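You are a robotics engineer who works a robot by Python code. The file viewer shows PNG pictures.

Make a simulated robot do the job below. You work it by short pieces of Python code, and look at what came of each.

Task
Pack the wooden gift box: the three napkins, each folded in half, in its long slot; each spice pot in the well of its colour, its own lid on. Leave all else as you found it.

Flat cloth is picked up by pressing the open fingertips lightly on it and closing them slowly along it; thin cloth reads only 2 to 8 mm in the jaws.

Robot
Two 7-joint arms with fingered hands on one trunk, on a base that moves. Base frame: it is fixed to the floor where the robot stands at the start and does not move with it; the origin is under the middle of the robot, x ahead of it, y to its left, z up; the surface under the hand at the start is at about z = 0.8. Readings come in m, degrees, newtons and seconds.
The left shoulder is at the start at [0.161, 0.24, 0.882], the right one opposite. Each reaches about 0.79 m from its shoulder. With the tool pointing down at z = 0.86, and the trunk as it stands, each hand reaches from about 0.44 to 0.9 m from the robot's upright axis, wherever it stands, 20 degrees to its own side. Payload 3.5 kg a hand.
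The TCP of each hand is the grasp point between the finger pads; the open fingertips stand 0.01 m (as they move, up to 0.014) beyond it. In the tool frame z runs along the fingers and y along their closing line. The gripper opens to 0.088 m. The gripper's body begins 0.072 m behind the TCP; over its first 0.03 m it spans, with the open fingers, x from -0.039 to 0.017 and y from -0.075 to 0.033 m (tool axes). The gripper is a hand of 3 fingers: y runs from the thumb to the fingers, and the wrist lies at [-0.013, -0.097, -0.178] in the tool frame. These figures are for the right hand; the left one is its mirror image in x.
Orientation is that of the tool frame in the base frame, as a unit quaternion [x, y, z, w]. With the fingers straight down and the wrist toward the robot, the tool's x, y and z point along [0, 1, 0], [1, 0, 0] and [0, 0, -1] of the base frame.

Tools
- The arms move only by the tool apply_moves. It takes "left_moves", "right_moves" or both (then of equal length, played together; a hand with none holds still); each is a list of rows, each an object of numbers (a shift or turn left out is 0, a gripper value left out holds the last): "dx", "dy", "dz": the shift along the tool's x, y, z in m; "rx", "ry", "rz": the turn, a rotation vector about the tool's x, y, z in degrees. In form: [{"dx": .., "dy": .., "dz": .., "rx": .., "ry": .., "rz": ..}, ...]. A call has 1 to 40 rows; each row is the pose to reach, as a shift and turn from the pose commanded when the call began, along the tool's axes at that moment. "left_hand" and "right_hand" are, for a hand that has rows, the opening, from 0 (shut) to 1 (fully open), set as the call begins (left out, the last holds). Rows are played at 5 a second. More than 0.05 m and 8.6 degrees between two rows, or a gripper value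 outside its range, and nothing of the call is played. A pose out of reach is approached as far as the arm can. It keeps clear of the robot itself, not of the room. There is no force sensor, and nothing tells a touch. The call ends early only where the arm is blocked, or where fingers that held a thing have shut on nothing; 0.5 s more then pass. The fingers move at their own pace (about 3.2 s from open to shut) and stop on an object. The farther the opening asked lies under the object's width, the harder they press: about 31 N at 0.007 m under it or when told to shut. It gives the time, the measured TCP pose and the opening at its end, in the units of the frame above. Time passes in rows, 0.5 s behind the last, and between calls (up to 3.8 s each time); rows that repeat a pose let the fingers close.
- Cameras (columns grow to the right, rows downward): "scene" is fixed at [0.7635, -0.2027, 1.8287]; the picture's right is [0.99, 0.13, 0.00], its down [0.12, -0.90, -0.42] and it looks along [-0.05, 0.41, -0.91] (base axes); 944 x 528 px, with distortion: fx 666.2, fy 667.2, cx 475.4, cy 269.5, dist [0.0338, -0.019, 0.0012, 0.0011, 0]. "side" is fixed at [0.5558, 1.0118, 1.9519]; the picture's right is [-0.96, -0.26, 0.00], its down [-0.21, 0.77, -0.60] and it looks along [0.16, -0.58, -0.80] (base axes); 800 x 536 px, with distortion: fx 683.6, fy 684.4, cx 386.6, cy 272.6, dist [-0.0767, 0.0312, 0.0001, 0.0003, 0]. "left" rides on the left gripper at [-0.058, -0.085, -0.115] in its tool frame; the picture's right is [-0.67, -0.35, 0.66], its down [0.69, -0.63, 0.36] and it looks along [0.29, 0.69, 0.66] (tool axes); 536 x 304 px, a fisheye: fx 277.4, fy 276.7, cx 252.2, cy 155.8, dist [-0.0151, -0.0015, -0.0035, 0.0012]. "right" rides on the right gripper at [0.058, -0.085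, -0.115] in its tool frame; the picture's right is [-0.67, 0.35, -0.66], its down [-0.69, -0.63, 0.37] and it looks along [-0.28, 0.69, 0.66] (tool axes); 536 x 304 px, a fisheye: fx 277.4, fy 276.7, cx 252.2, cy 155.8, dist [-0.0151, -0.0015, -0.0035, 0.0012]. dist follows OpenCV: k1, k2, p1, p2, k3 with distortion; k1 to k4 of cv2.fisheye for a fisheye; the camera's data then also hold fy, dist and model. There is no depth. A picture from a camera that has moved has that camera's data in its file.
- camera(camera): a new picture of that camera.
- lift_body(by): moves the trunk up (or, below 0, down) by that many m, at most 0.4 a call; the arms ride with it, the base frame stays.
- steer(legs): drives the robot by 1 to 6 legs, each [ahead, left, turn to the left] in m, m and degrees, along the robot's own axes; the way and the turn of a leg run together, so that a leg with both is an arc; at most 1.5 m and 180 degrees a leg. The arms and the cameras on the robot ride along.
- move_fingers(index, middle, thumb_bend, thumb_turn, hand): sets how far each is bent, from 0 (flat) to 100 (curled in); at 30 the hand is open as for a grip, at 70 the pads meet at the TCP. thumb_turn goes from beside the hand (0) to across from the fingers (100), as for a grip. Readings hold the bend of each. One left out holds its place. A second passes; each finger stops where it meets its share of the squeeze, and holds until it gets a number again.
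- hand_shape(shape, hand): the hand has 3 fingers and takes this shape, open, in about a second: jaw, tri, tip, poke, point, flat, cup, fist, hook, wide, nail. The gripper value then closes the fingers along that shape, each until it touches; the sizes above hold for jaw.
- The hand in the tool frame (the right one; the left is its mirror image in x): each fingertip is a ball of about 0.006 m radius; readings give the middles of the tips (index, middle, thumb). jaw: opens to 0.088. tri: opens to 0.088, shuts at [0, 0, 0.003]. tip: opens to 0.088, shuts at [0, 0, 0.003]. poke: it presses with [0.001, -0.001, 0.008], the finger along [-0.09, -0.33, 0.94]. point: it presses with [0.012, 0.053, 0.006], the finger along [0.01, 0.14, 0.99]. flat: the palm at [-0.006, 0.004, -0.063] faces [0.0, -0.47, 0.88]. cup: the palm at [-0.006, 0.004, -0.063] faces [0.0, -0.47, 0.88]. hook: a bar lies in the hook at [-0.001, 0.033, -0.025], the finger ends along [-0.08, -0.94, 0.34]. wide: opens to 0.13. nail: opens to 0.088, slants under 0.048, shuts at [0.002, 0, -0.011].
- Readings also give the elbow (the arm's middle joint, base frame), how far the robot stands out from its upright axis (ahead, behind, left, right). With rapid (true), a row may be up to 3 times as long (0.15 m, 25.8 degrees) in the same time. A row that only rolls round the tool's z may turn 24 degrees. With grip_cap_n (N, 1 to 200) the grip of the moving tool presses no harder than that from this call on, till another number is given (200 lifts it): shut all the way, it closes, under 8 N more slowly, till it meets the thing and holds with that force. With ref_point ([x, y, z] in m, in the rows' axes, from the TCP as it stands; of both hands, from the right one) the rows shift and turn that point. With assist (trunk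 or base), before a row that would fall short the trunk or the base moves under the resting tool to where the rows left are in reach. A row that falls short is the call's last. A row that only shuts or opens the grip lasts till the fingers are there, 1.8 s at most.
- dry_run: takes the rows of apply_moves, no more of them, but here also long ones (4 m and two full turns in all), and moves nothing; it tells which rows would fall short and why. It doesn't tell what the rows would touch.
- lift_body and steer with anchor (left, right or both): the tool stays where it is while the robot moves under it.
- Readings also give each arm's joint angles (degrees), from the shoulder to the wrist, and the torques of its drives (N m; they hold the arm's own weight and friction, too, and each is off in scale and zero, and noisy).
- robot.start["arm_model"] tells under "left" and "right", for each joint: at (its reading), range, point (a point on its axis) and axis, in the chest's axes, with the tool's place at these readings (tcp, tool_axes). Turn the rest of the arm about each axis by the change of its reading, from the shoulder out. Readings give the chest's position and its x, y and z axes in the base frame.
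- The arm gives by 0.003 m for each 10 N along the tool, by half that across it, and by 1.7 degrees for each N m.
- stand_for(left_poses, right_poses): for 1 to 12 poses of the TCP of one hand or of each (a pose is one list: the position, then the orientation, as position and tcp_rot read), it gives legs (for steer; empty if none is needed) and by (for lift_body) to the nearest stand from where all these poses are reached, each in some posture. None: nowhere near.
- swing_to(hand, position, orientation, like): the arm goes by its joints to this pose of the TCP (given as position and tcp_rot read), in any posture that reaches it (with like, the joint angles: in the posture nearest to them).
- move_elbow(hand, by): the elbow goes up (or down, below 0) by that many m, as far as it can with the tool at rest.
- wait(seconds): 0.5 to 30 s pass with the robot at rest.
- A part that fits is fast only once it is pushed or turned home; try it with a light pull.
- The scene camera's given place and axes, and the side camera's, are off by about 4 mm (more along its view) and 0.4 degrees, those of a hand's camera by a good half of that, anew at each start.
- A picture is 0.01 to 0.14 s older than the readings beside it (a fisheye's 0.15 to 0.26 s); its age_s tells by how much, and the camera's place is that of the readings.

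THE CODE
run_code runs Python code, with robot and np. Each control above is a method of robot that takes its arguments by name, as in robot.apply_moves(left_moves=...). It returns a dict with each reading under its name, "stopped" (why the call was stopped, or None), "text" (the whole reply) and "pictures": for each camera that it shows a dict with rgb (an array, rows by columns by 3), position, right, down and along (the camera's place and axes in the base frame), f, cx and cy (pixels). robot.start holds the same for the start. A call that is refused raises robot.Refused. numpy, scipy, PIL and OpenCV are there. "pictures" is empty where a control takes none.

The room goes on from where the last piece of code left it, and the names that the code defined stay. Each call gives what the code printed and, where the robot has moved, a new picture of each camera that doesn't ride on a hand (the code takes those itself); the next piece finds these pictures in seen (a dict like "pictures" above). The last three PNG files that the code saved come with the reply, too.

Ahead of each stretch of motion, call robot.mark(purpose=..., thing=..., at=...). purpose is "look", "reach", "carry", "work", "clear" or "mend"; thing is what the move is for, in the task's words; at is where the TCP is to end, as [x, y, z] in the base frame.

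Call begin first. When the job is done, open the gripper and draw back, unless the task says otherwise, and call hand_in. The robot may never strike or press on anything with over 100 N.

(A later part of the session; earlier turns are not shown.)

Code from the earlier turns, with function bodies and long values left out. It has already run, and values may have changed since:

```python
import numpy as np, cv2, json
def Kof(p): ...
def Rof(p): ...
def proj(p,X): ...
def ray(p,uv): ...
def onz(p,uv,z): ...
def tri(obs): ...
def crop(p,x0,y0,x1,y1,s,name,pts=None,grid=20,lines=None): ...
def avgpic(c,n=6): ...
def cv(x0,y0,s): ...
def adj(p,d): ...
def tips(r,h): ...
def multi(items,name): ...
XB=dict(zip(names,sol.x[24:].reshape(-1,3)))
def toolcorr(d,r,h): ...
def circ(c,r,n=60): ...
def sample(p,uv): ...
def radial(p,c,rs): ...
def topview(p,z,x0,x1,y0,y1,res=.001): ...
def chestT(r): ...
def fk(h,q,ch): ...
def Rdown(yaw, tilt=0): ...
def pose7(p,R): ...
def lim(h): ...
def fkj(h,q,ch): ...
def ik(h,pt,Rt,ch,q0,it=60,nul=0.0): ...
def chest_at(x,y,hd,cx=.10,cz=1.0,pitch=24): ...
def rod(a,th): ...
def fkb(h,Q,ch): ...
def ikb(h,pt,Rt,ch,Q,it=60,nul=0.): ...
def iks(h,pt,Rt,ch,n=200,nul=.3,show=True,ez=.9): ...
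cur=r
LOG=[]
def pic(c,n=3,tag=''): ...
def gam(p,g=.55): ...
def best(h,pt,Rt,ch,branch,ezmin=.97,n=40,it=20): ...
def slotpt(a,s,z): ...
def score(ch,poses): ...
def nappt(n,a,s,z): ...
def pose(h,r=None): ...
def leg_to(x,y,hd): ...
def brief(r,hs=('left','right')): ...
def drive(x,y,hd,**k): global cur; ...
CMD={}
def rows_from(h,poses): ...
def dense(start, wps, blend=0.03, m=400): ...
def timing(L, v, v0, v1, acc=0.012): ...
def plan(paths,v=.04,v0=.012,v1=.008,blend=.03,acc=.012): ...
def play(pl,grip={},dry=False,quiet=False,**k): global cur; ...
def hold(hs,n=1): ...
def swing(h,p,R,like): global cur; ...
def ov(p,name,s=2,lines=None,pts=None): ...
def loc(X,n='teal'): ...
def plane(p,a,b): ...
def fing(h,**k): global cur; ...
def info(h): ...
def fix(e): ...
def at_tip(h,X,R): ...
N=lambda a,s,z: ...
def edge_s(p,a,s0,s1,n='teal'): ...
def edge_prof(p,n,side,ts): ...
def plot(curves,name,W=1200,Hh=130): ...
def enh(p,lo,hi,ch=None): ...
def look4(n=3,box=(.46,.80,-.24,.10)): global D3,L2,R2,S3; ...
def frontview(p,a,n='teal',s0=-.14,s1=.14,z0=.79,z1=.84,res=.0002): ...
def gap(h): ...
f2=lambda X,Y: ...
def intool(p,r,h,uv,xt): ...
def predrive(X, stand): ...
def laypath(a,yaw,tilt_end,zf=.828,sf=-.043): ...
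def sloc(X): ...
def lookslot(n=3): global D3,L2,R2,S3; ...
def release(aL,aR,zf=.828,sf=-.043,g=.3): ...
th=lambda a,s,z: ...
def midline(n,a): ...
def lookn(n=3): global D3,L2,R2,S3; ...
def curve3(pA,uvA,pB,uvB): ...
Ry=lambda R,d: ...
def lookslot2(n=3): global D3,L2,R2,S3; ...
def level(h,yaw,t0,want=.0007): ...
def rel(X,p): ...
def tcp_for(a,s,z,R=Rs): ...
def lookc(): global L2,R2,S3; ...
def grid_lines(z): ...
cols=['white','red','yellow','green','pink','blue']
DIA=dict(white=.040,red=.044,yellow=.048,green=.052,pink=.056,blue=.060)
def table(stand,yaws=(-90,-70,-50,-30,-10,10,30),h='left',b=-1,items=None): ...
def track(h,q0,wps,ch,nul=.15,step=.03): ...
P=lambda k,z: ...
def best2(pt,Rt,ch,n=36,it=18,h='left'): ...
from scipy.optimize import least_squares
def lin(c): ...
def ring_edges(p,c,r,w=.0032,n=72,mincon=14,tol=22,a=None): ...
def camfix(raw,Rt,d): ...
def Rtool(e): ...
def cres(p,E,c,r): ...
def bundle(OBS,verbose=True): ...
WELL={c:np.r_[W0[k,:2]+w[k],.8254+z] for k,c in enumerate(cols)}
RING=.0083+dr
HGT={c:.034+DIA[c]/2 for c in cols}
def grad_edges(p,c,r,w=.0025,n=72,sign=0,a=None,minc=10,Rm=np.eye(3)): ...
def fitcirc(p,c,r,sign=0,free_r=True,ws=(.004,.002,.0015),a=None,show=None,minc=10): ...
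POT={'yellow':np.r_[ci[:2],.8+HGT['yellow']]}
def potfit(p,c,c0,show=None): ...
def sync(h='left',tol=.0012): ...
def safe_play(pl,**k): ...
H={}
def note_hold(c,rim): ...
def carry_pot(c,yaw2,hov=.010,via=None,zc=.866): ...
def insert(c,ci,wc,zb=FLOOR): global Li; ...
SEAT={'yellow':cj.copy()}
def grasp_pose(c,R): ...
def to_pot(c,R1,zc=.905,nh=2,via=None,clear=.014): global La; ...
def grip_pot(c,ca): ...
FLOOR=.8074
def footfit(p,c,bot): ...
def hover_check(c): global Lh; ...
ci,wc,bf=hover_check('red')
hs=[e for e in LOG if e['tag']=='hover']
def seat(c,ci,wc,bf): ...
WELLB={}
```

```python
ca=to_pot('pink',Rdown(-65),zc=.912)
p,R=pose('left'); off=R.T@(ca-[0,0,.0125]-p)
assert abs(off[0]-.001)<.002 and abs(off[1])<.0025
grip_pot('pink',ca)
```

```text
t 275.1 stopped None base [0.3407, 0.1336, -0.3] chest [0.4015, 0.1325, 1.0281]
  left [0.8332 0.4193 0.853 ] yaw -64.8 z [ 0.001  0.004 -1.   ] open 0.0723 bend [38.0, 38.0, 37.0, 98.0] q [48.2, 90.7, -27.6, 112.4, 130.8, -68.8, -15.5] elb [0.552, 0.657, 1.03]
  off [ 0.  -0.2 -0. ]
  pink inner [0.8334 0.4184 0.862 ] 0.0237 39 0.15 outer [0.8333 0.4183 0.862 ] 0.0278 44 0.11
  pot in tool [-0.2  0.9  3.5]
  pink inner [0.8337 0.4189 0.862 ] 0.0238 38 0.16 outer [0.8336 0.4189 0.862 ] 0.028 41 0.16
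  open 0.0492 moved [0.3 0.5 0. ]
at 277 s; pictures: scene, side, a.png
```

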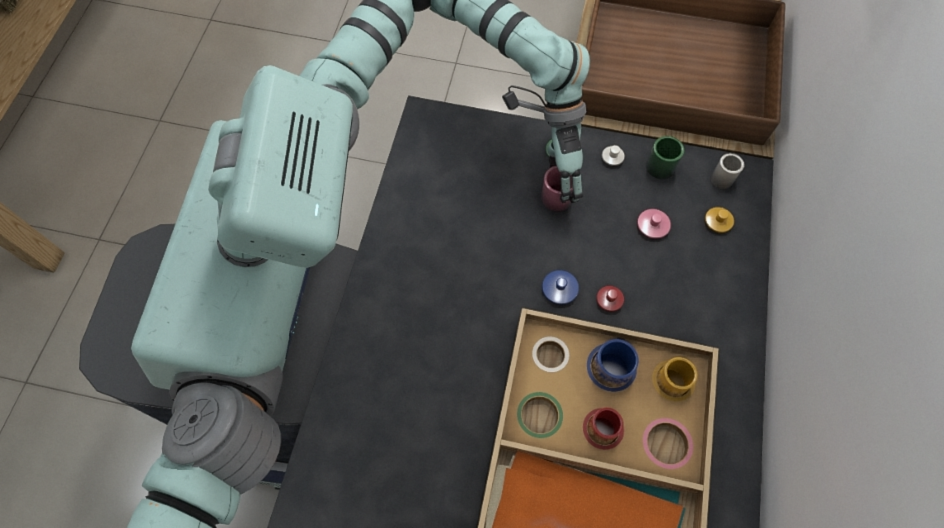

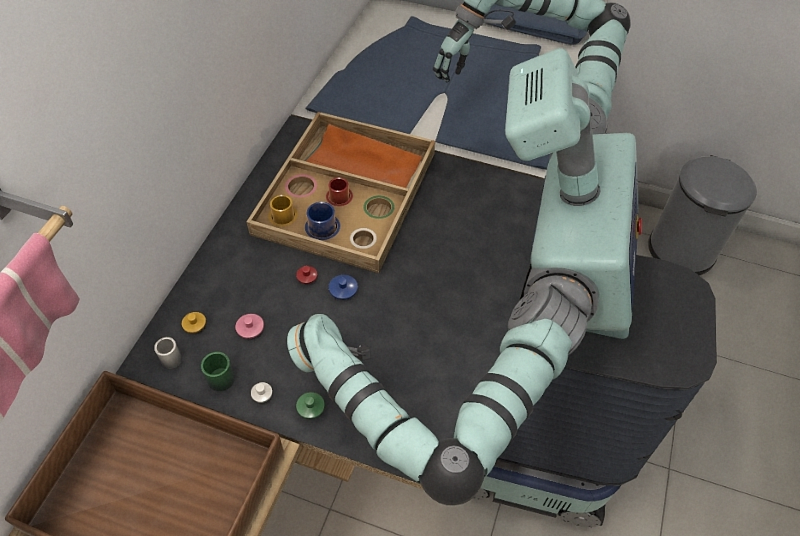

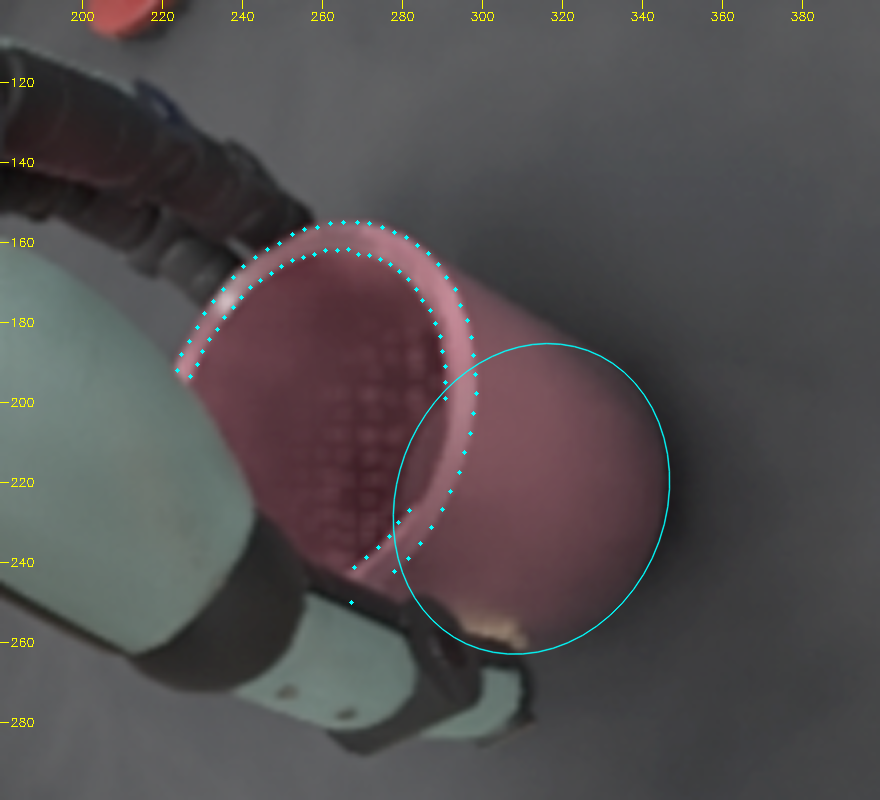

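```python
for c in ('pink','green','white'): WELL[c][:2]+=[0,.0005]
carry_pot('pink',-42,zc=.887)
ci,wc,bf=hover_check('pink')
```

```text
t 281.9 stopped None base [0.3407, 0.1336, -0.4] chest [0.4027, 0.1307, 1.028]
  left [1.0268 0.0095 0.8885] yaw -42.0 z [-0.002  0.004 -1.   ] open 0.0482 bend [48.0, 49.0, 48.0, 100.0] q [107.4, 11.6, -57.1, 40.3, 90.9, -73.4, 28.8] elb [0.753, 0.283, 1.033]
  pink inner [1.0266 0.0098 0.8977] 0.0237 34 0.22 outer [1.0268 0.0097 0.8977] 0.028 27 0.28
  rim vs expected [-0.72  0.56  0.  ] well vs model [ 0.23 -0.63  0.  ] 26 rim-well [ 0.22 -1.05] tilt [0.05 0.04]
  foot vs model [ 0.32 -0.02  0.  ] 35 0.11 foot-well [ 0.49 -1.12]
at 282 s; pictures: scene, side, a.png
```

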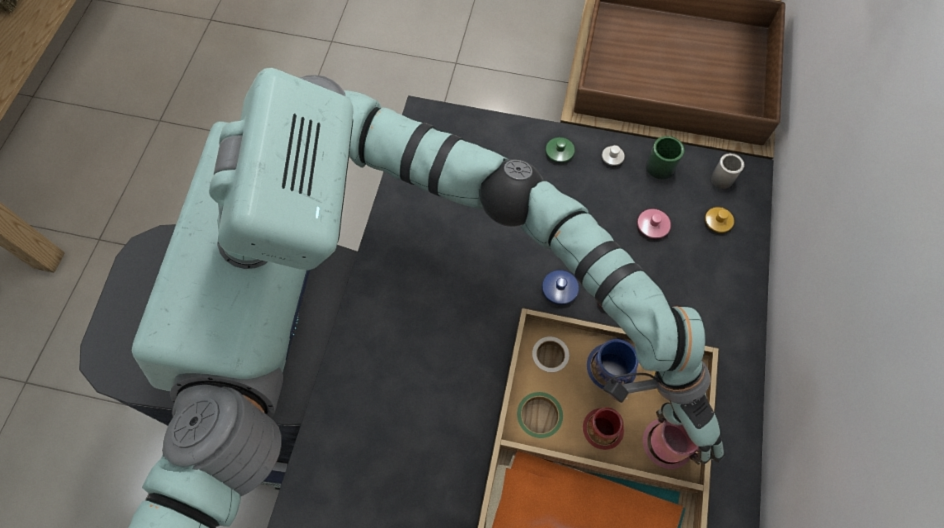

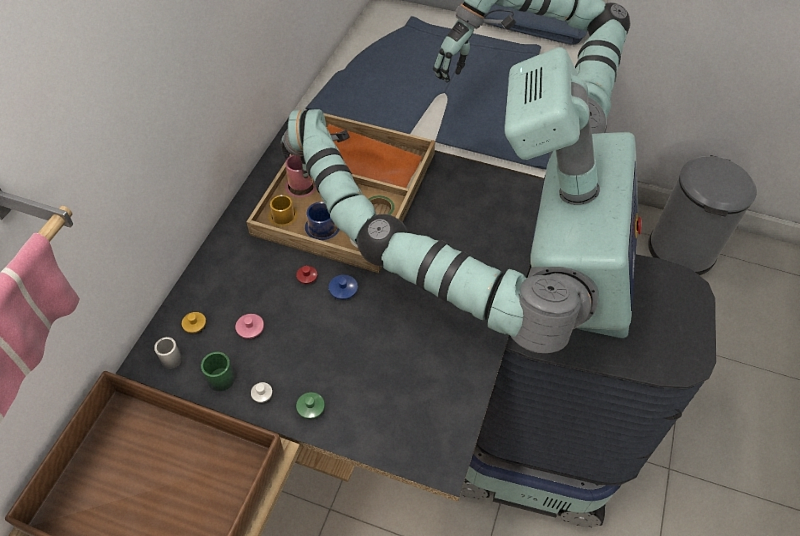

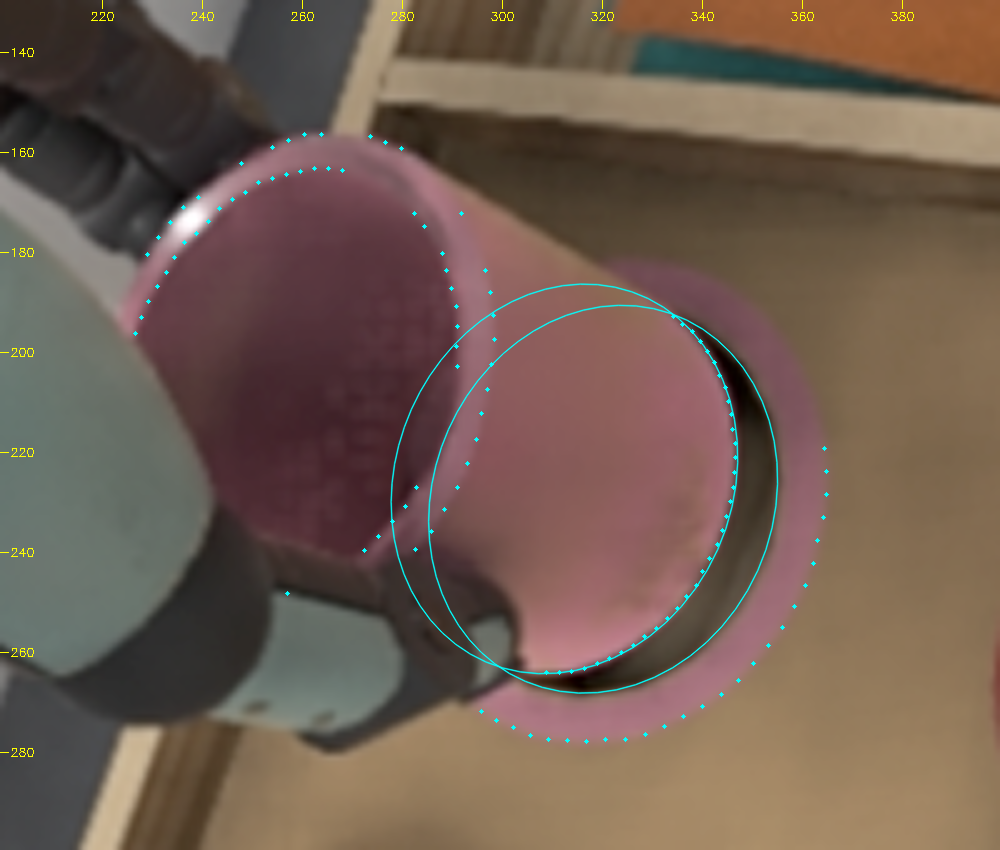

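```python
brief(cur,['left']); print(H['c'],CMD['left'][0].round(4))
assert H['c']=='pink' and abs(pose('left')[0][2]-.8885)<.002
ci,wc,bf=hover_check('pink')
seat('pink',ci,wc,bf)
```

```text
t 281.9 stopped None base [0.3407, 0.1336, -0.4] chest [0.4027, 0.1307, 1.028]
  left [1.0268 0.0095 0.8885] yaw -42.0 z [-0.002  0.004 -1.   ] open 0.0482 bend [48.0, 49.0, 48.0, 100.0] q [107.4, 11.6, -57.1, 40.3, 90.9, -73.4, 28.8] elb [0.753, 0.283, 1.033]
pink [1.0256 0.0117 0.8885]
  pink inner [1.0266 0.0098 0.8977] 0.0237 34 0.2 outer [1.0267 0.0097 0.8977] 0.0279 27 0.26
  rim vs expected [-0.73  0.58  0.  ] well vs model [ 0.24 -0.63  0.  ] 26 rim-well [ 0.21 -1.02] tilt [0.05 0.04]
  foot vs model [ 0.32 -0.05  0.  ] 35 0.11 foot-well [ 0.48 -1.12]
  shift [0.03 1.05]
t 284.3 stopped None base [0.3407, 0.1336, -0.4] chest [0.4026, 0.1307, 1.028]
  left [1.0258 0.0123 0.8603] yaw -42.0 z [-0.002  0.004 -1.   ] open 0.0482 bend [48.0, 49.0, 48.0, 100.0] q [104.2, 11.9, -58.0, 42.6, 88.3, -70.8, 29.1] elb [0.754, 0.289, 1.016]
  pink inner [1.0257 0.0124 0.8695] 0.0237 34 0.19 outer [1.0258 0.0125 0.8695] 0.028 33 0.2
  lag [ 0.1 -0.5  0.1] rim-well [-0.77  1.62] rim z 0.8695 exp 0.8694 dtq [ 0.3 -0.5  0.4 -0.   0.1  0.  -0.1]
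at 284 s; pictures: scene, side, a.png
```

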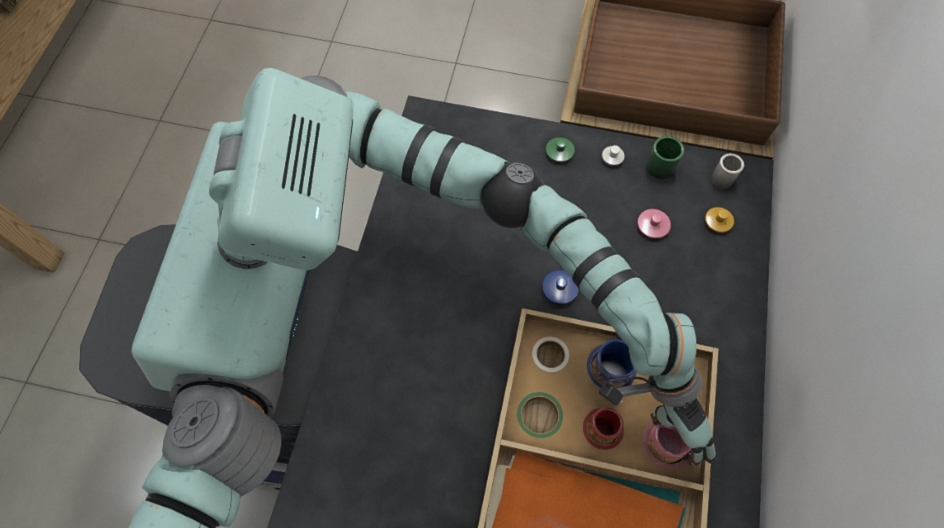

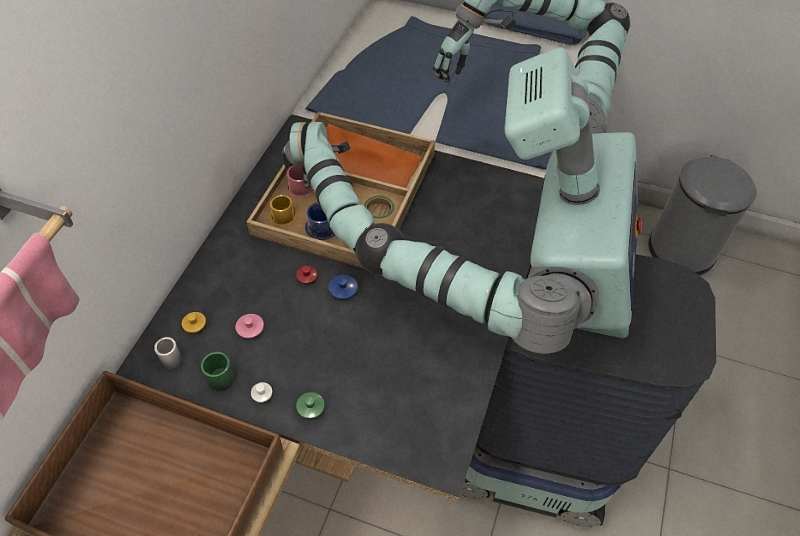

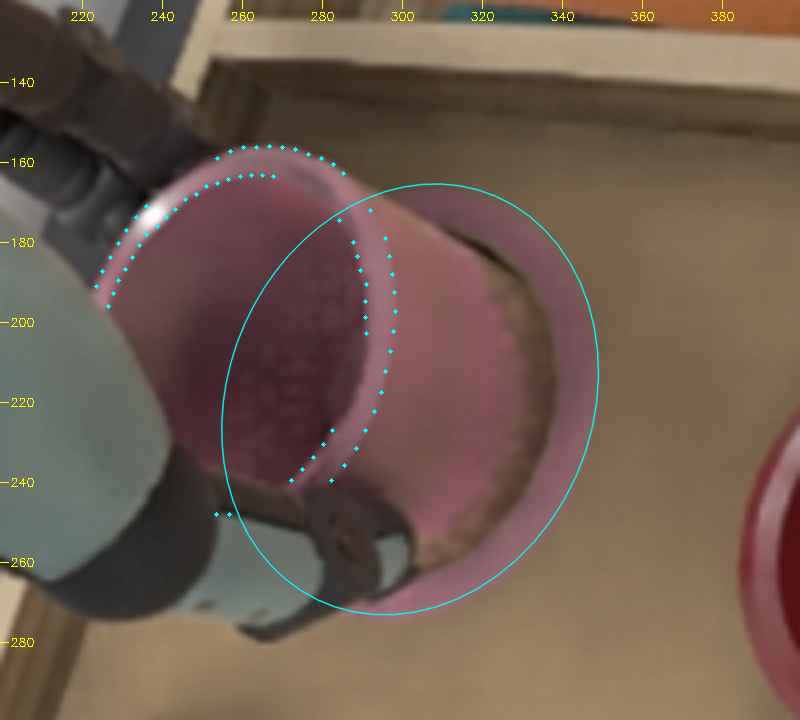

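```python
def seat(c,ci,wc,bf):
    dv=(bf-Lh['position'])[:2]; dv/=np.linalg.norm(dv); f=bf[:2]-.0005*dv
    cb_=np.r_[f*.85+ci[:2]*.15,ci[2]]
    lag=(pose('left')[0]-CMD['left'][0])[:2]-[.0001,-.0005]
    if np.linalg.norm(lag)>.0008: cb_[:2]-=.8*lag
    print('  lag',(lag*1e3).round(1),'shift',((wc-cb_)[:2]*1e3).round(2))
    SEAT[c]=insert(c,cb_,wc,zb=FLOOR); WELLB[c]=wc.copy()
FLOOR=.8070
POT['green'][:2]=[1.0131,.5068]
ca=to_pot('green',Rdown(-28),zc=.912)
p,R=pose('left'); off=R.T@(ca-[0,0,.0125]-p)
assert abs(off[0]-.001)<.002 and abs(off[1])<.0025
grip_pot('green',ca)
```

```text
t 290.5 stopped None base [0.3407, 0.1336, -0.3] chest [0.4017, 0.1325, 1.0289]
  left [1.0124 0.5056 0.8508] yaw -27.9 z [ 0.001 -0.002 -1.   ] open 0.0713 bend [38.0, 38.0, 38.0, 99.0] q [70.8, 71.6, -40.2, 72.2, 110.4, -72.3, 4.6] elb [0.646, 0.605, 0.998]
  off [-0.2 -0.3 -0.2]
  green inner [1.0129 0.506  0.86  ] 0.0216 42 0.17 outer [1.0128 0.5059 0.86  ] 0.0256 39 0.13
  pot in tool [0.6 0.3 3.3]
  green inner [1.0135 0.5071 0.86  ] 0.0217 37 0.21 outer [1.0135 0.5071 0.86  ] 0.0257 34 0.12
  open 0.0449 moved [0.6 1.1 0. ]
at 292 s; pictures: scene, side, a.png
```

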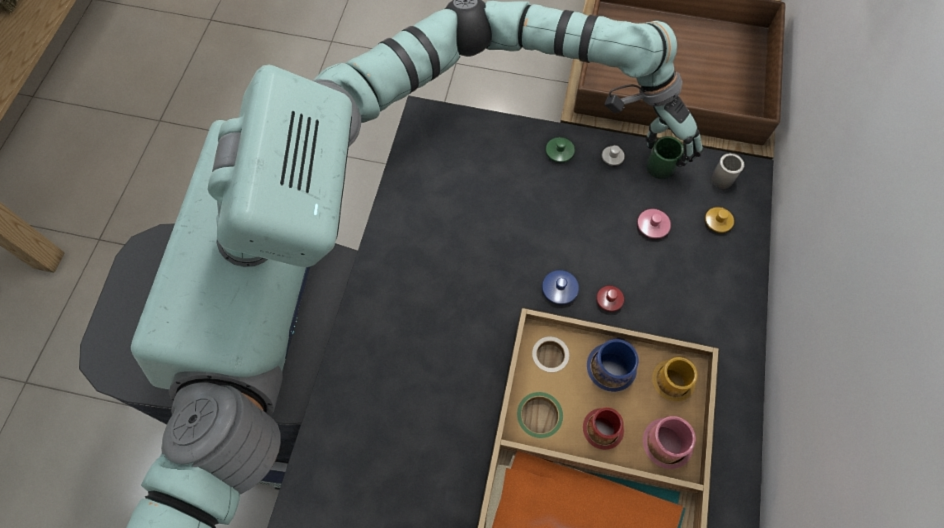

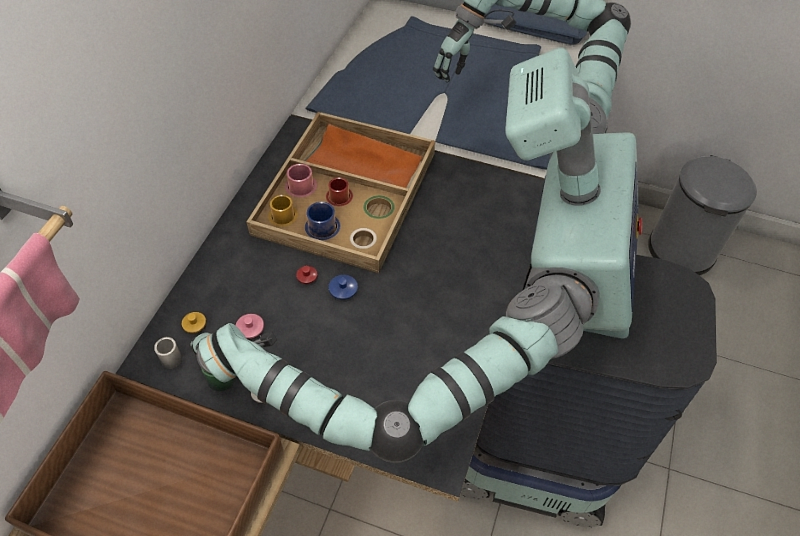

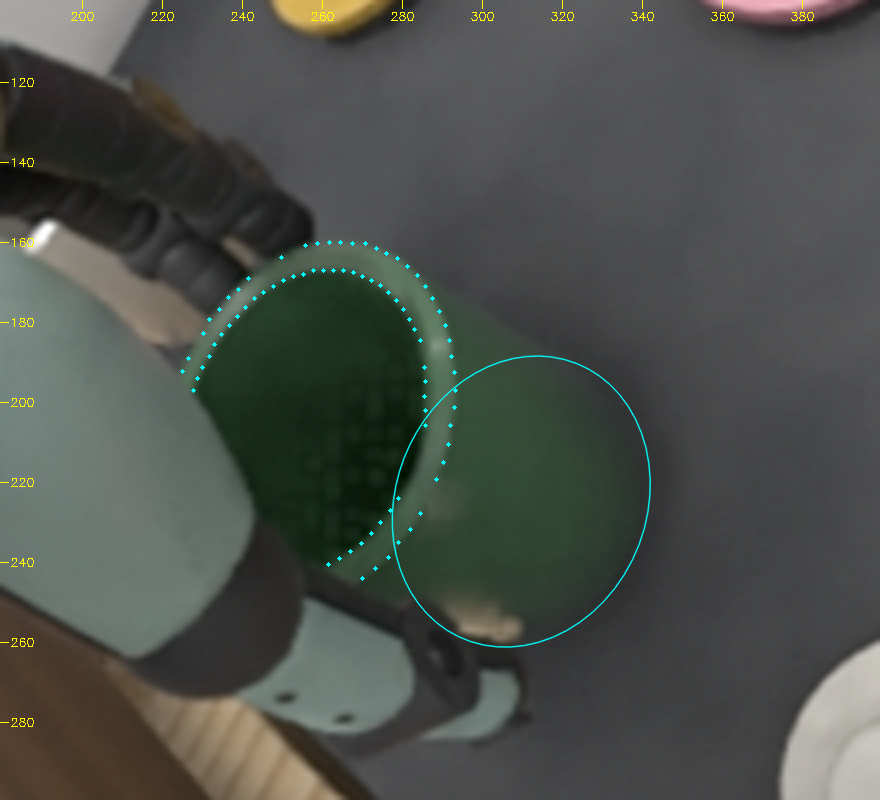

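```python
carry_pot('green',-55,zc=.885)
ci,wc,bf=hover_check('green'); print(((pose('left')[0]-CMD['left'][0])*1e3).round(1))
```

```text
t 298.2 stopped None base [0.3407, 0.1336, -0.3] chest [0.4019, 0.131, 1.0289]
  left [0.8363 0.0259 0.887 ] yaw -54.8 z [-0.001  0.002 -1.   ] open 0.0436 bend [50.0, 49.0, 50.0, 99.0] q [99.2, 31.7, -62.2, 102.5, 89.8, -83.5, 62.1] elb [0.762, 0.396, 1.018]
  green inner [0.8384 0.0264 0.896 ] 0.0216 40 0.18 outer [0.8385 0.0265 0.896 ] 0.0257 20 0.28
  rim vs expected [ 0.38 -0.33  0.  ] well vs model [ 0.06 -0.85  0.  ] 24 rim-well [ 0.73 -0.34] tilt [ 0.04 -0.22]
  foot vs model [-0.43 -0.74  0.  ] 33 0.13 foot-well [ 0.26 -0.86]
[ 0.4 -0.8  0.3]
at 298 s; pictures: scene, side, a.png
```

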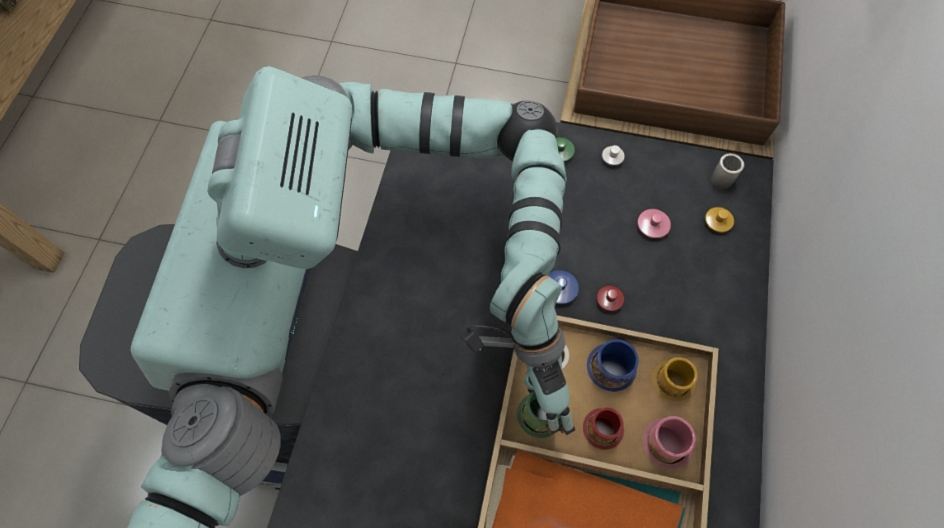

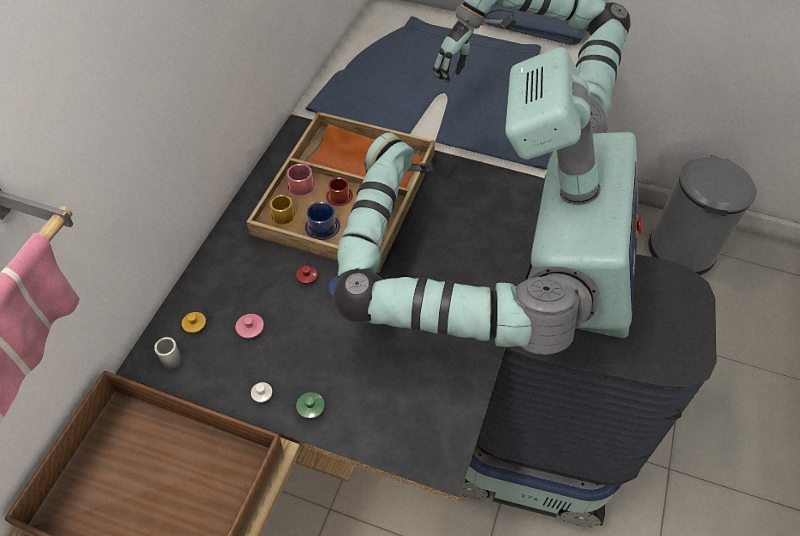

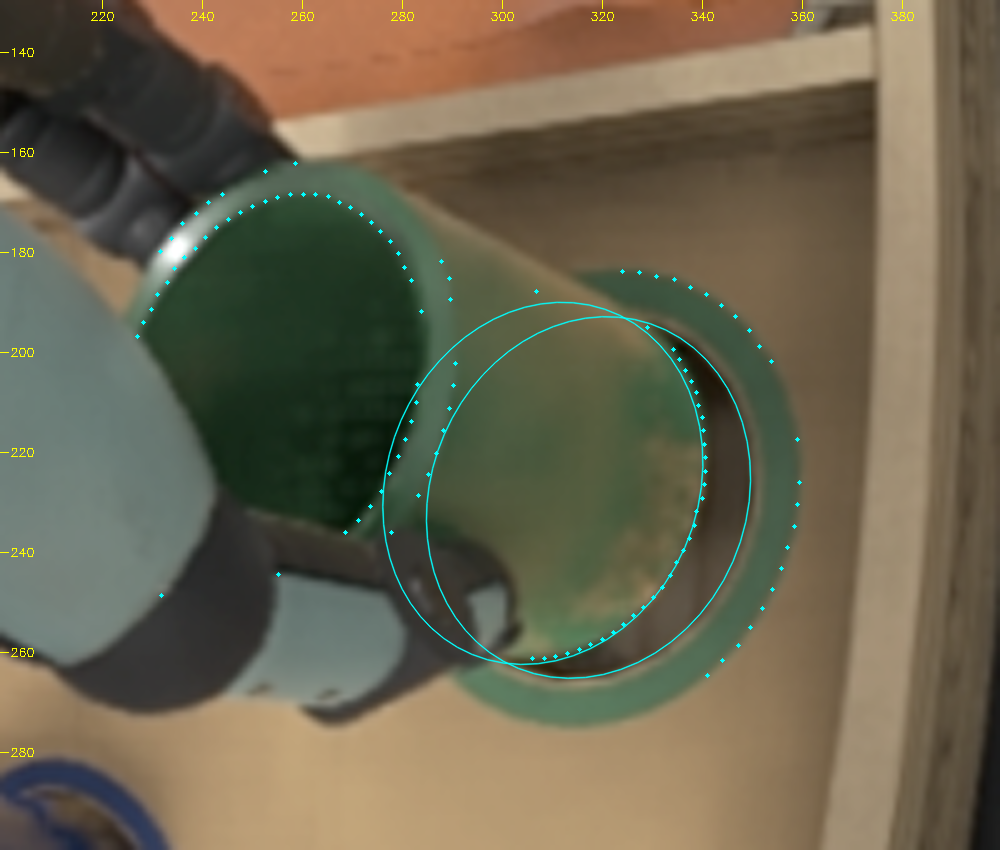

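```python
seat('green',ci,wc,bf)
```

```text
lag [ 0.3 -0.3] shift [0.07 0.64]
t 299.9 stopped None base [0.3407, 0.1336, -0.3] chest [0.4014, 0.1311, 1.029]
  left [0.8361 0.0266 0.8588] yaw -54.8 z [ 0.002  0.001 -1.   ] open 0.0436 bend [50.0, 49.0, 51.0, 100.0] q [95.9, 31.0, -63.7, 102.9, 85.4, -81.5, 61.5] elb [0.761, 0.398, 0.998]
  green inner [0.8384 0.0272 0.8678] 0.0216 40 0.18 outer [0.8384 0.0271 0.8678] 0.0257 30 0.25
  lag [ 0.1 -0.8  1.1] rim-well [0.69 0.48] rim z 0.8678 exp 0.867 dtq [-1.8 -0.5 -1.   0.1  0.1 -0.  -0.1]
at 300 s; pictures: scene, side, a.png
```

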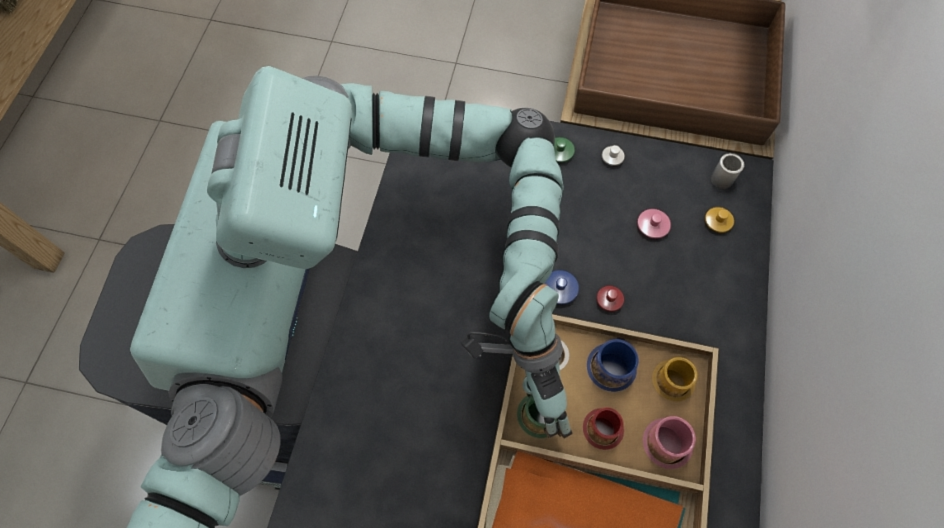

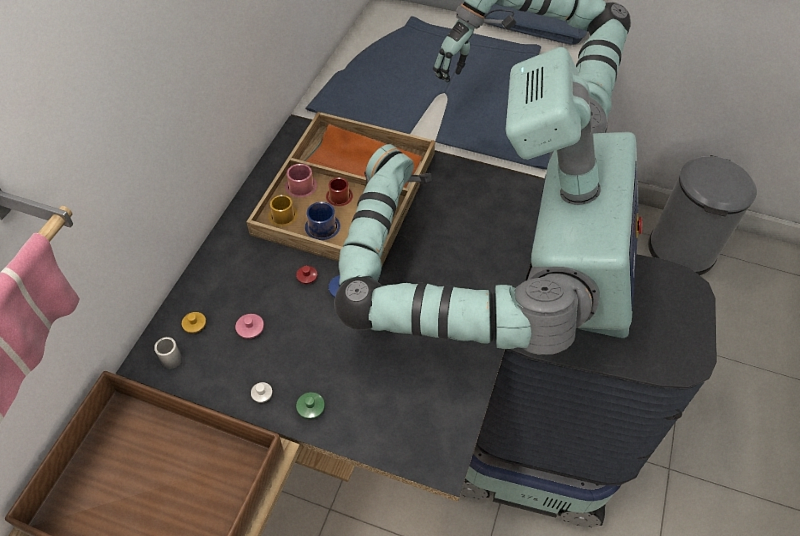

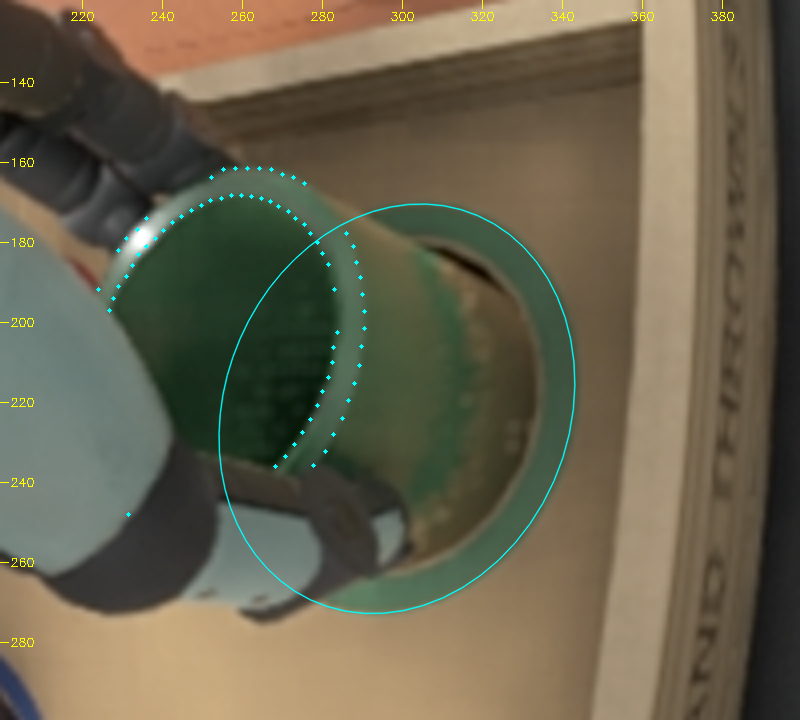

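```python
ca=to_pot('white',Rdown(8),zc=.912,clear=.011)
p,R=pose('left'); off=R.T@(ca-[0,0,.0125]-p)
assert abs(off[0]-.001)<.002 and abs(off[1])<.0025
grip_pot('white',ca)
```

```text
t 306.0 stopped None base [0.3407, 0.1336, -0.3] chest [0.4022, 0.132, 1.0289]
  left [1.1233 0.4936 0.8454] yaw 7.9 z [ 0.001  0.004 -1.   ] open 0.0624 bend [42.0, 41.0, 42.0, 99.0] q [90.9, 49.9, -53.8, 38.2, 85.2, -68.3, 35.5] elb [0.734, 0.497, 1.012]
  off [0.9 0.4 0.4]
  white inner [1.1222 0.4956 0.854 ] 0.0157 47 0.13 outer [1.1223 0.4956 0.854 ] 0.02 44 0.18
  pot in tool [ 2.1 -0.8  3.9]
  white inner [1.1219 0.4944 0.854 ] 0.0157 46 0.11 outer [1.1218 0.4943 0.854 ] 0.0198 37 0.26
  open 0.0323 moved [-0.4 -1.1  0. ]
at 309 s; pictures: scene, side, a.png
```

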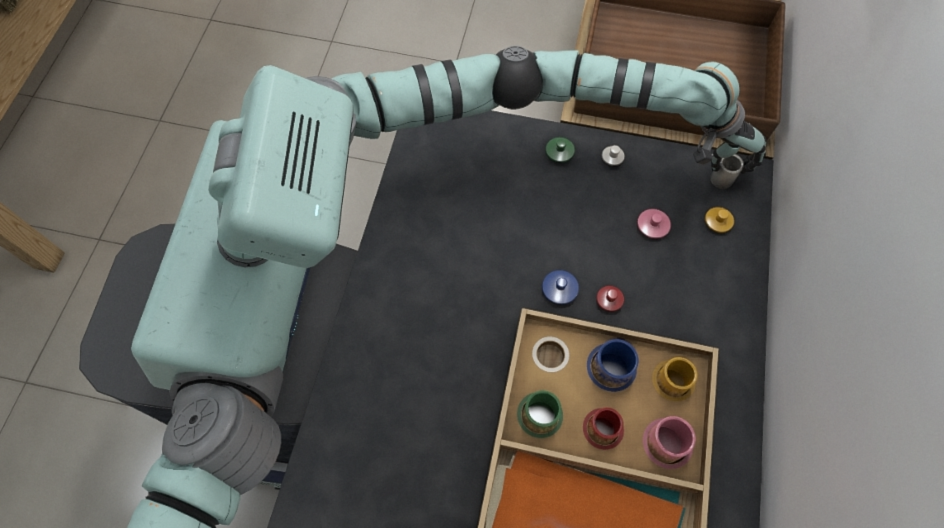

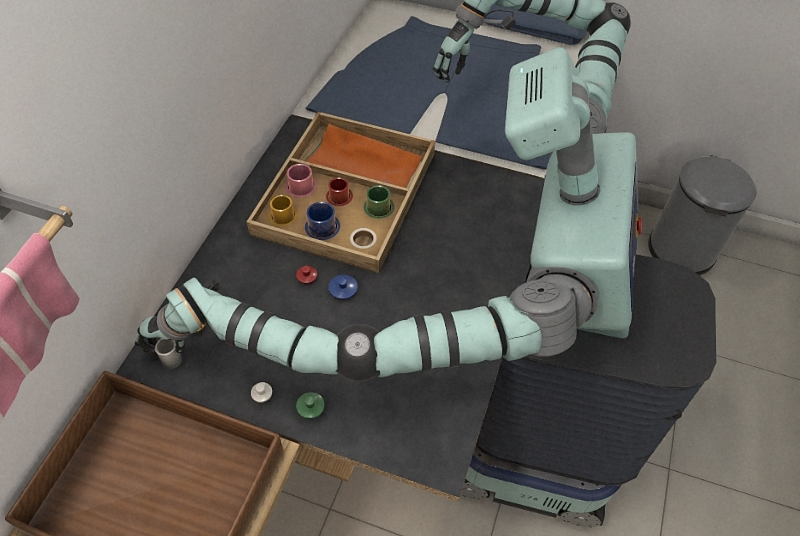

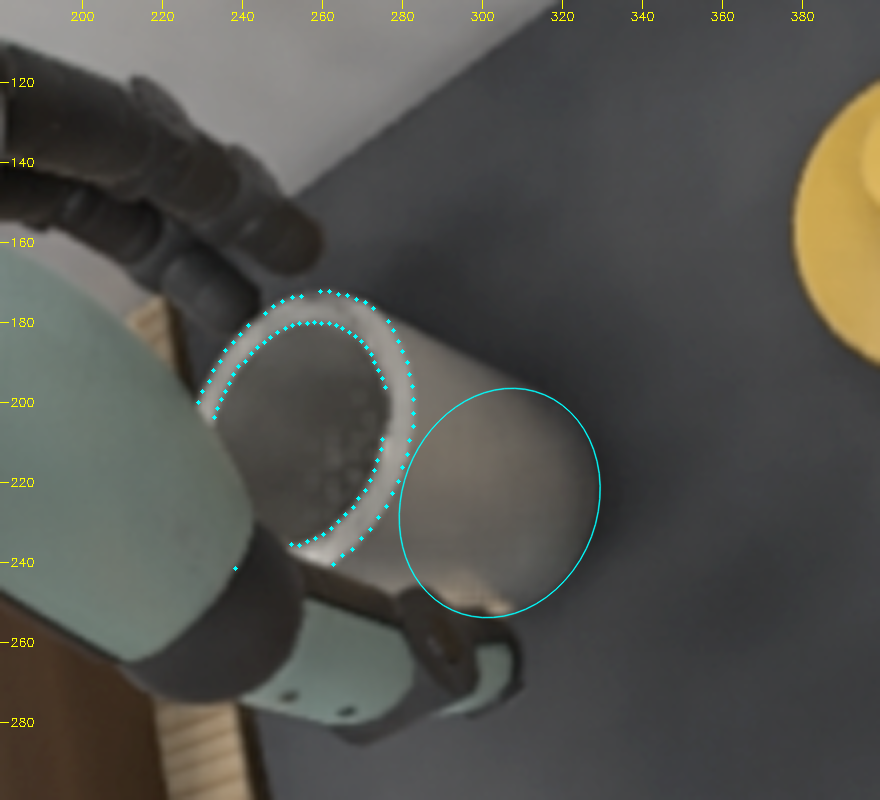

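```python
WELL['white'][:2]+=[0,-.0004]
carry_pot('white',-52,zc=.876)
ci,wc,bf=hover_check('white'); print(((pose('left')[0]-CMD['left'][0])*1e3).round(1))
```

```text
t 314.0 stopped None base [0.3407, 0.1336, -0.3] chest [0.4022, 0.1314, 1.0279]
  left [0.8442 0.1207 0.8819] yaw -51.7 z [ 0.003 -0.003 -1.   ] open 0.032 bend [56.0, 55.0, 56.0, 100.0] q [91.8, 47.5, -58.0, 114.5, 91.8, -82.9, 59.5] elb [0.74, 0.484, 1.008]
  white inner [0.8457 0.1215 0.8902] 0.0156 43 0.17 outer [0.8458 0.1215 0.8902] 0.0199 40 0.16
  rim vs expected [ 0.61 -0.39  0.  ] well vs model [0.97 0.63 0.  ] 20 rim-well [-0.63 -1.88] tilt [0.06 0.25]
  foot vs model [0.26 0.29 0.  ] 34 0.18 foot-well [-0.43 -1.81]
[-0.3 -0.9  0.5]
at 314 s; pictures: scene, side, a.png
```

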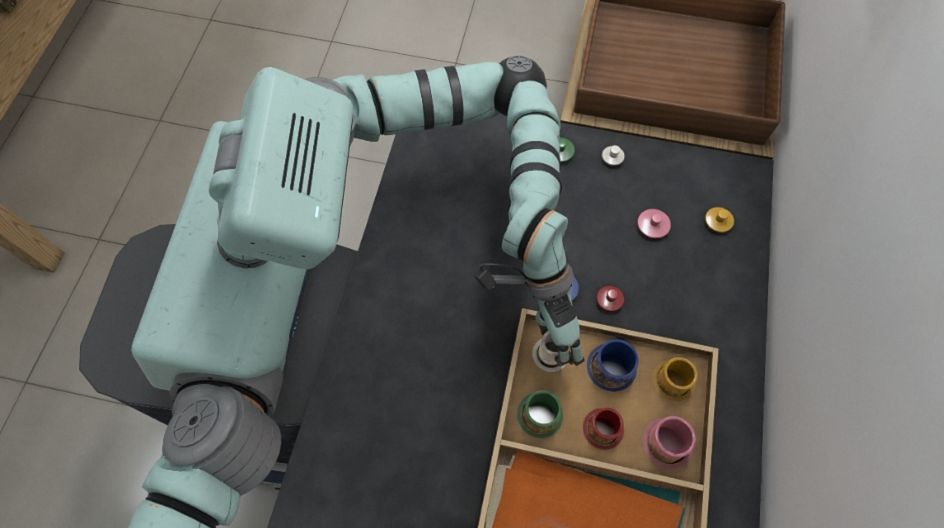

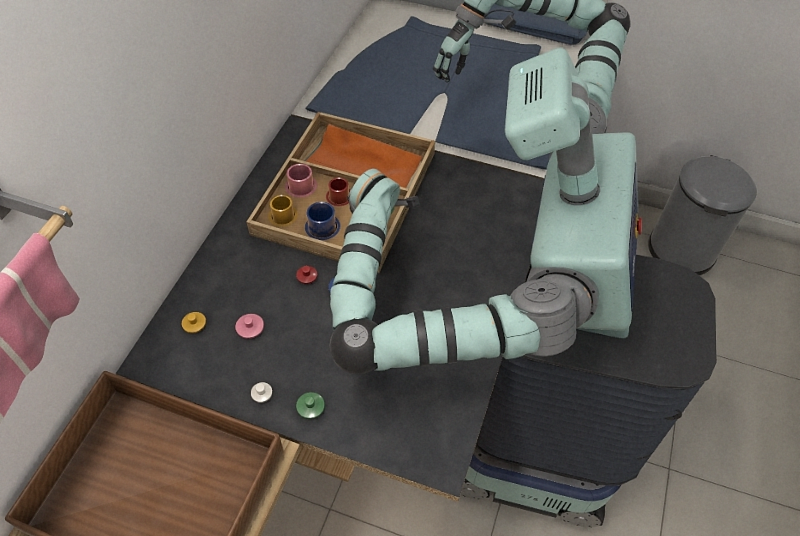

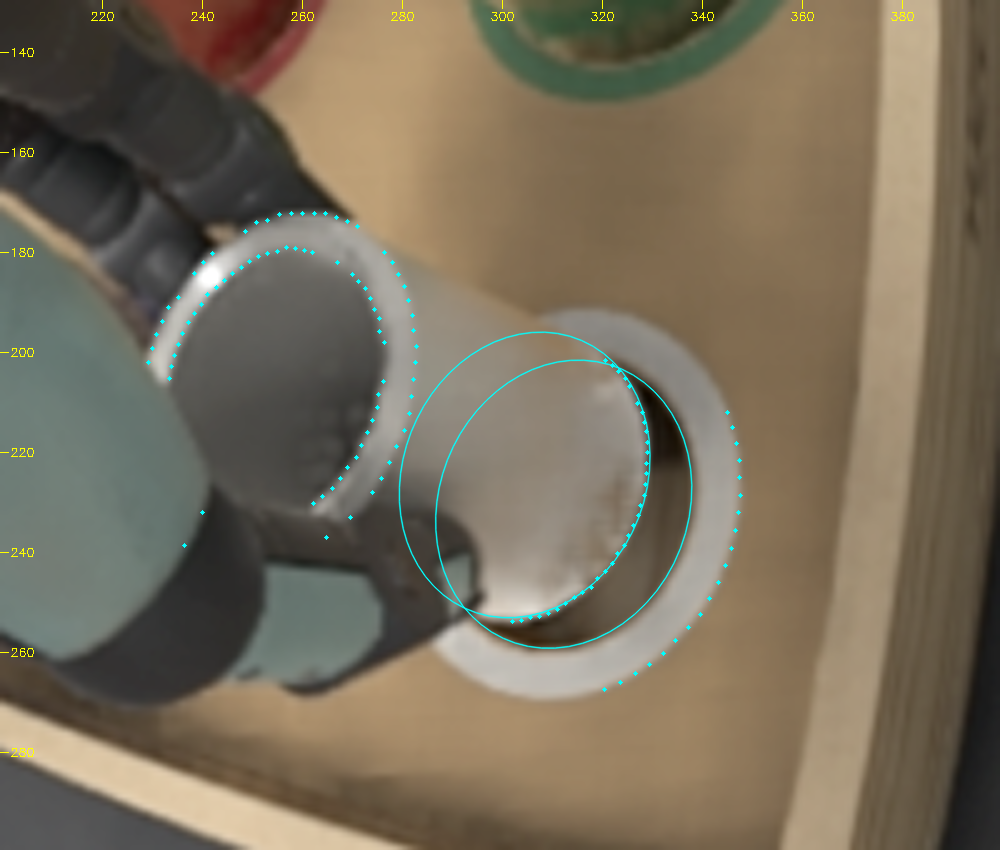

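```python
dv=Lh['position']-wc; a0=np.arctan2(dv[1],dv[0]); a=a0+np.radians(np.linspace(-105,105,60))
w2,r2,n_,e_,E=fitcirc(Lh,wc,.020+RING,sign=0,ws=(.002,.0015),a=a); print(((w2-wc)*1e3).round(2),round(r2,4),n_,e_)
assert np.linalg.norm(w2-wc)<.0015
wc=w2
seat('white',ci,wc,bf)
```

```text
[ 0.31 -0.21  0.  ] 0.0287 60 0.08
  lag [-0.4 -0.4] shift [1.18 1.49]
t 315.7 stopped None base [0.3407, 0.1336, -0.3] chest [0.4018, 0.1314, 1.028]
  left [0.8454 0.1226 0.8534] yaw -51.7 z [ 0.003 -0.003 -1.   ] open 0.0323 bend [57.0, 56.0, 55.0, 100.0] q [88.0, 46.9, -59.0, 114.6, 87.1, -80.7, 58.3] elb [0.736, 0.487, 0.989]
  white inner [0.8466 0.1238 0.8617] 0.0157 41 0.28 outer [0.8466 0.1236 0.8617] 0.0197 34 0.26
  lag [-0.3 -0.5  1.2] rim-well [-0.02  0.67] rim z 0.8617 exp 0.861 dtq [-1.  -0.7 -1.5  0.4  0.2 -0.2 -0.1]
at 316 s; pictures: scene, side, a.png
```

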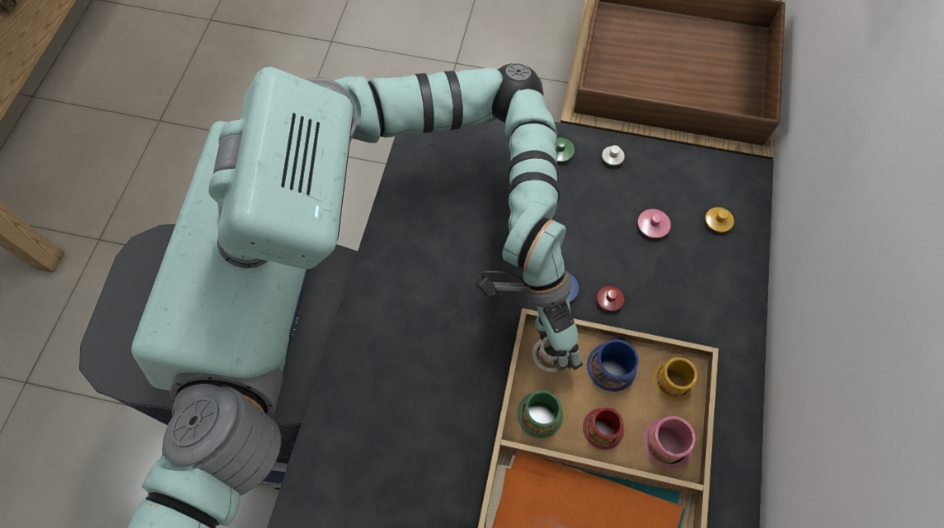

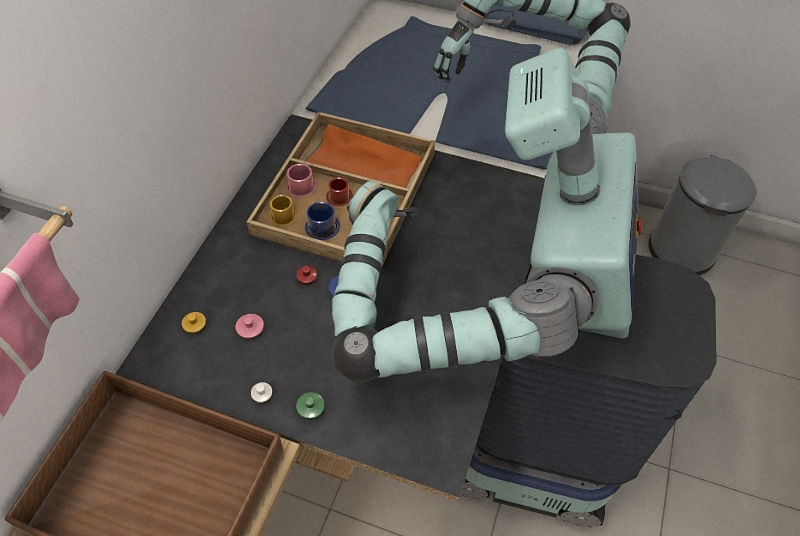

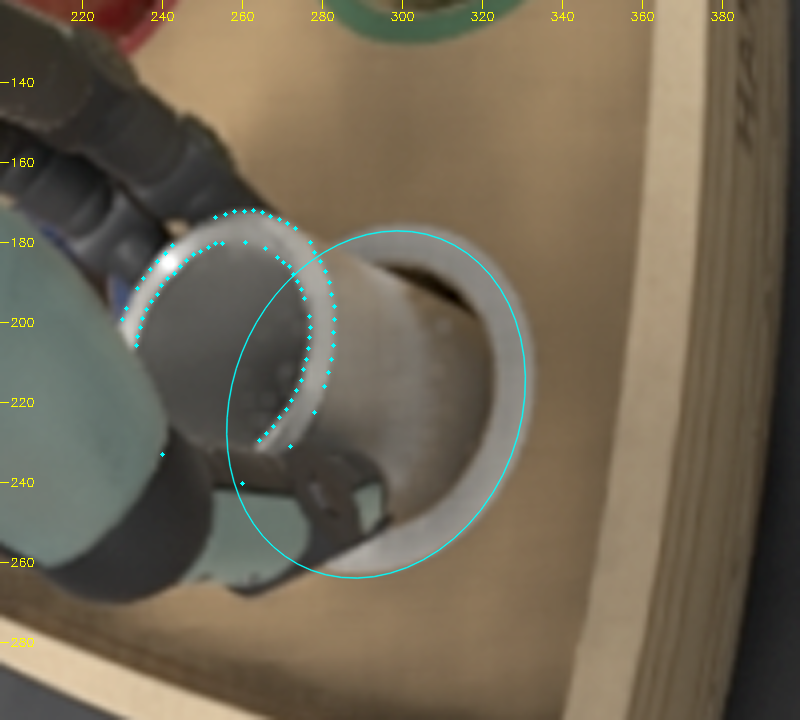

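```python
views=[];seen_=set()
for i,e in enumerate(LOG):
    key=(e['cam'],)+tuple(np.round(e['raw']['position'],3))
    if key in seen_: continue
    seen_.add(key); p=fix(e)
    for c in cols:
        X=XB['lid_'+c]; dv=X-p['position']; d=np.linalg.norm(dv)
        uv=proj(p,X)[0]
        if d<.30 and dv@p['along']>.05 and 25<uv[0]<510 and 25<uv[1]<280 and (e['cam']=='right' or uv[0]>255 or uv[1]<100):
            views.append((round(d,3),i,e['cam'],c,uv.round(),round(np.degrees(np.arcsin(-dv[2]/d)))))
views.sort(key=lambda v:v[0])
for v in views[:24]: print(v)
its=[]
for v in views[:10]:
    p=fix(LOG[v[1]]); u,w_=v[4].astype(int); its.append((gam(p,.7),max(u-45,0),max(w_-45,0),min(u+45,536),min(w_+45,304),4))
multi(its[:5],'a.png'); multi(its[5:],'b.png')
```

```text
(np.float64(0.166), 168, 'left', 'red', array([470., 161.]), 69)
(np.float64(0.166), 169, 'left', 'red', array([470., 162.]), 70)
(np.float64(0.166), 190, 'left', 'yellow', array([417., 152.]), 66)
(np.float64(0.166), 191, 'left', 'yellow', array([416., 152.]), 65)
(np.float64(0.212), 186, 'left', 'pink', array([378.,  72.]), 48)
(np.float64(0.229), 167, 'left', 'red', array([463., 187.]), 75)
(np.float64(0.271), 186, 'left', 'yellow', array([265.,  86.]), 35)
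(np.float64(0.296), 181, 'left', 'blue', array([267.,  63.]), 33)
at 316 s; pictures: a.png, b.png
```

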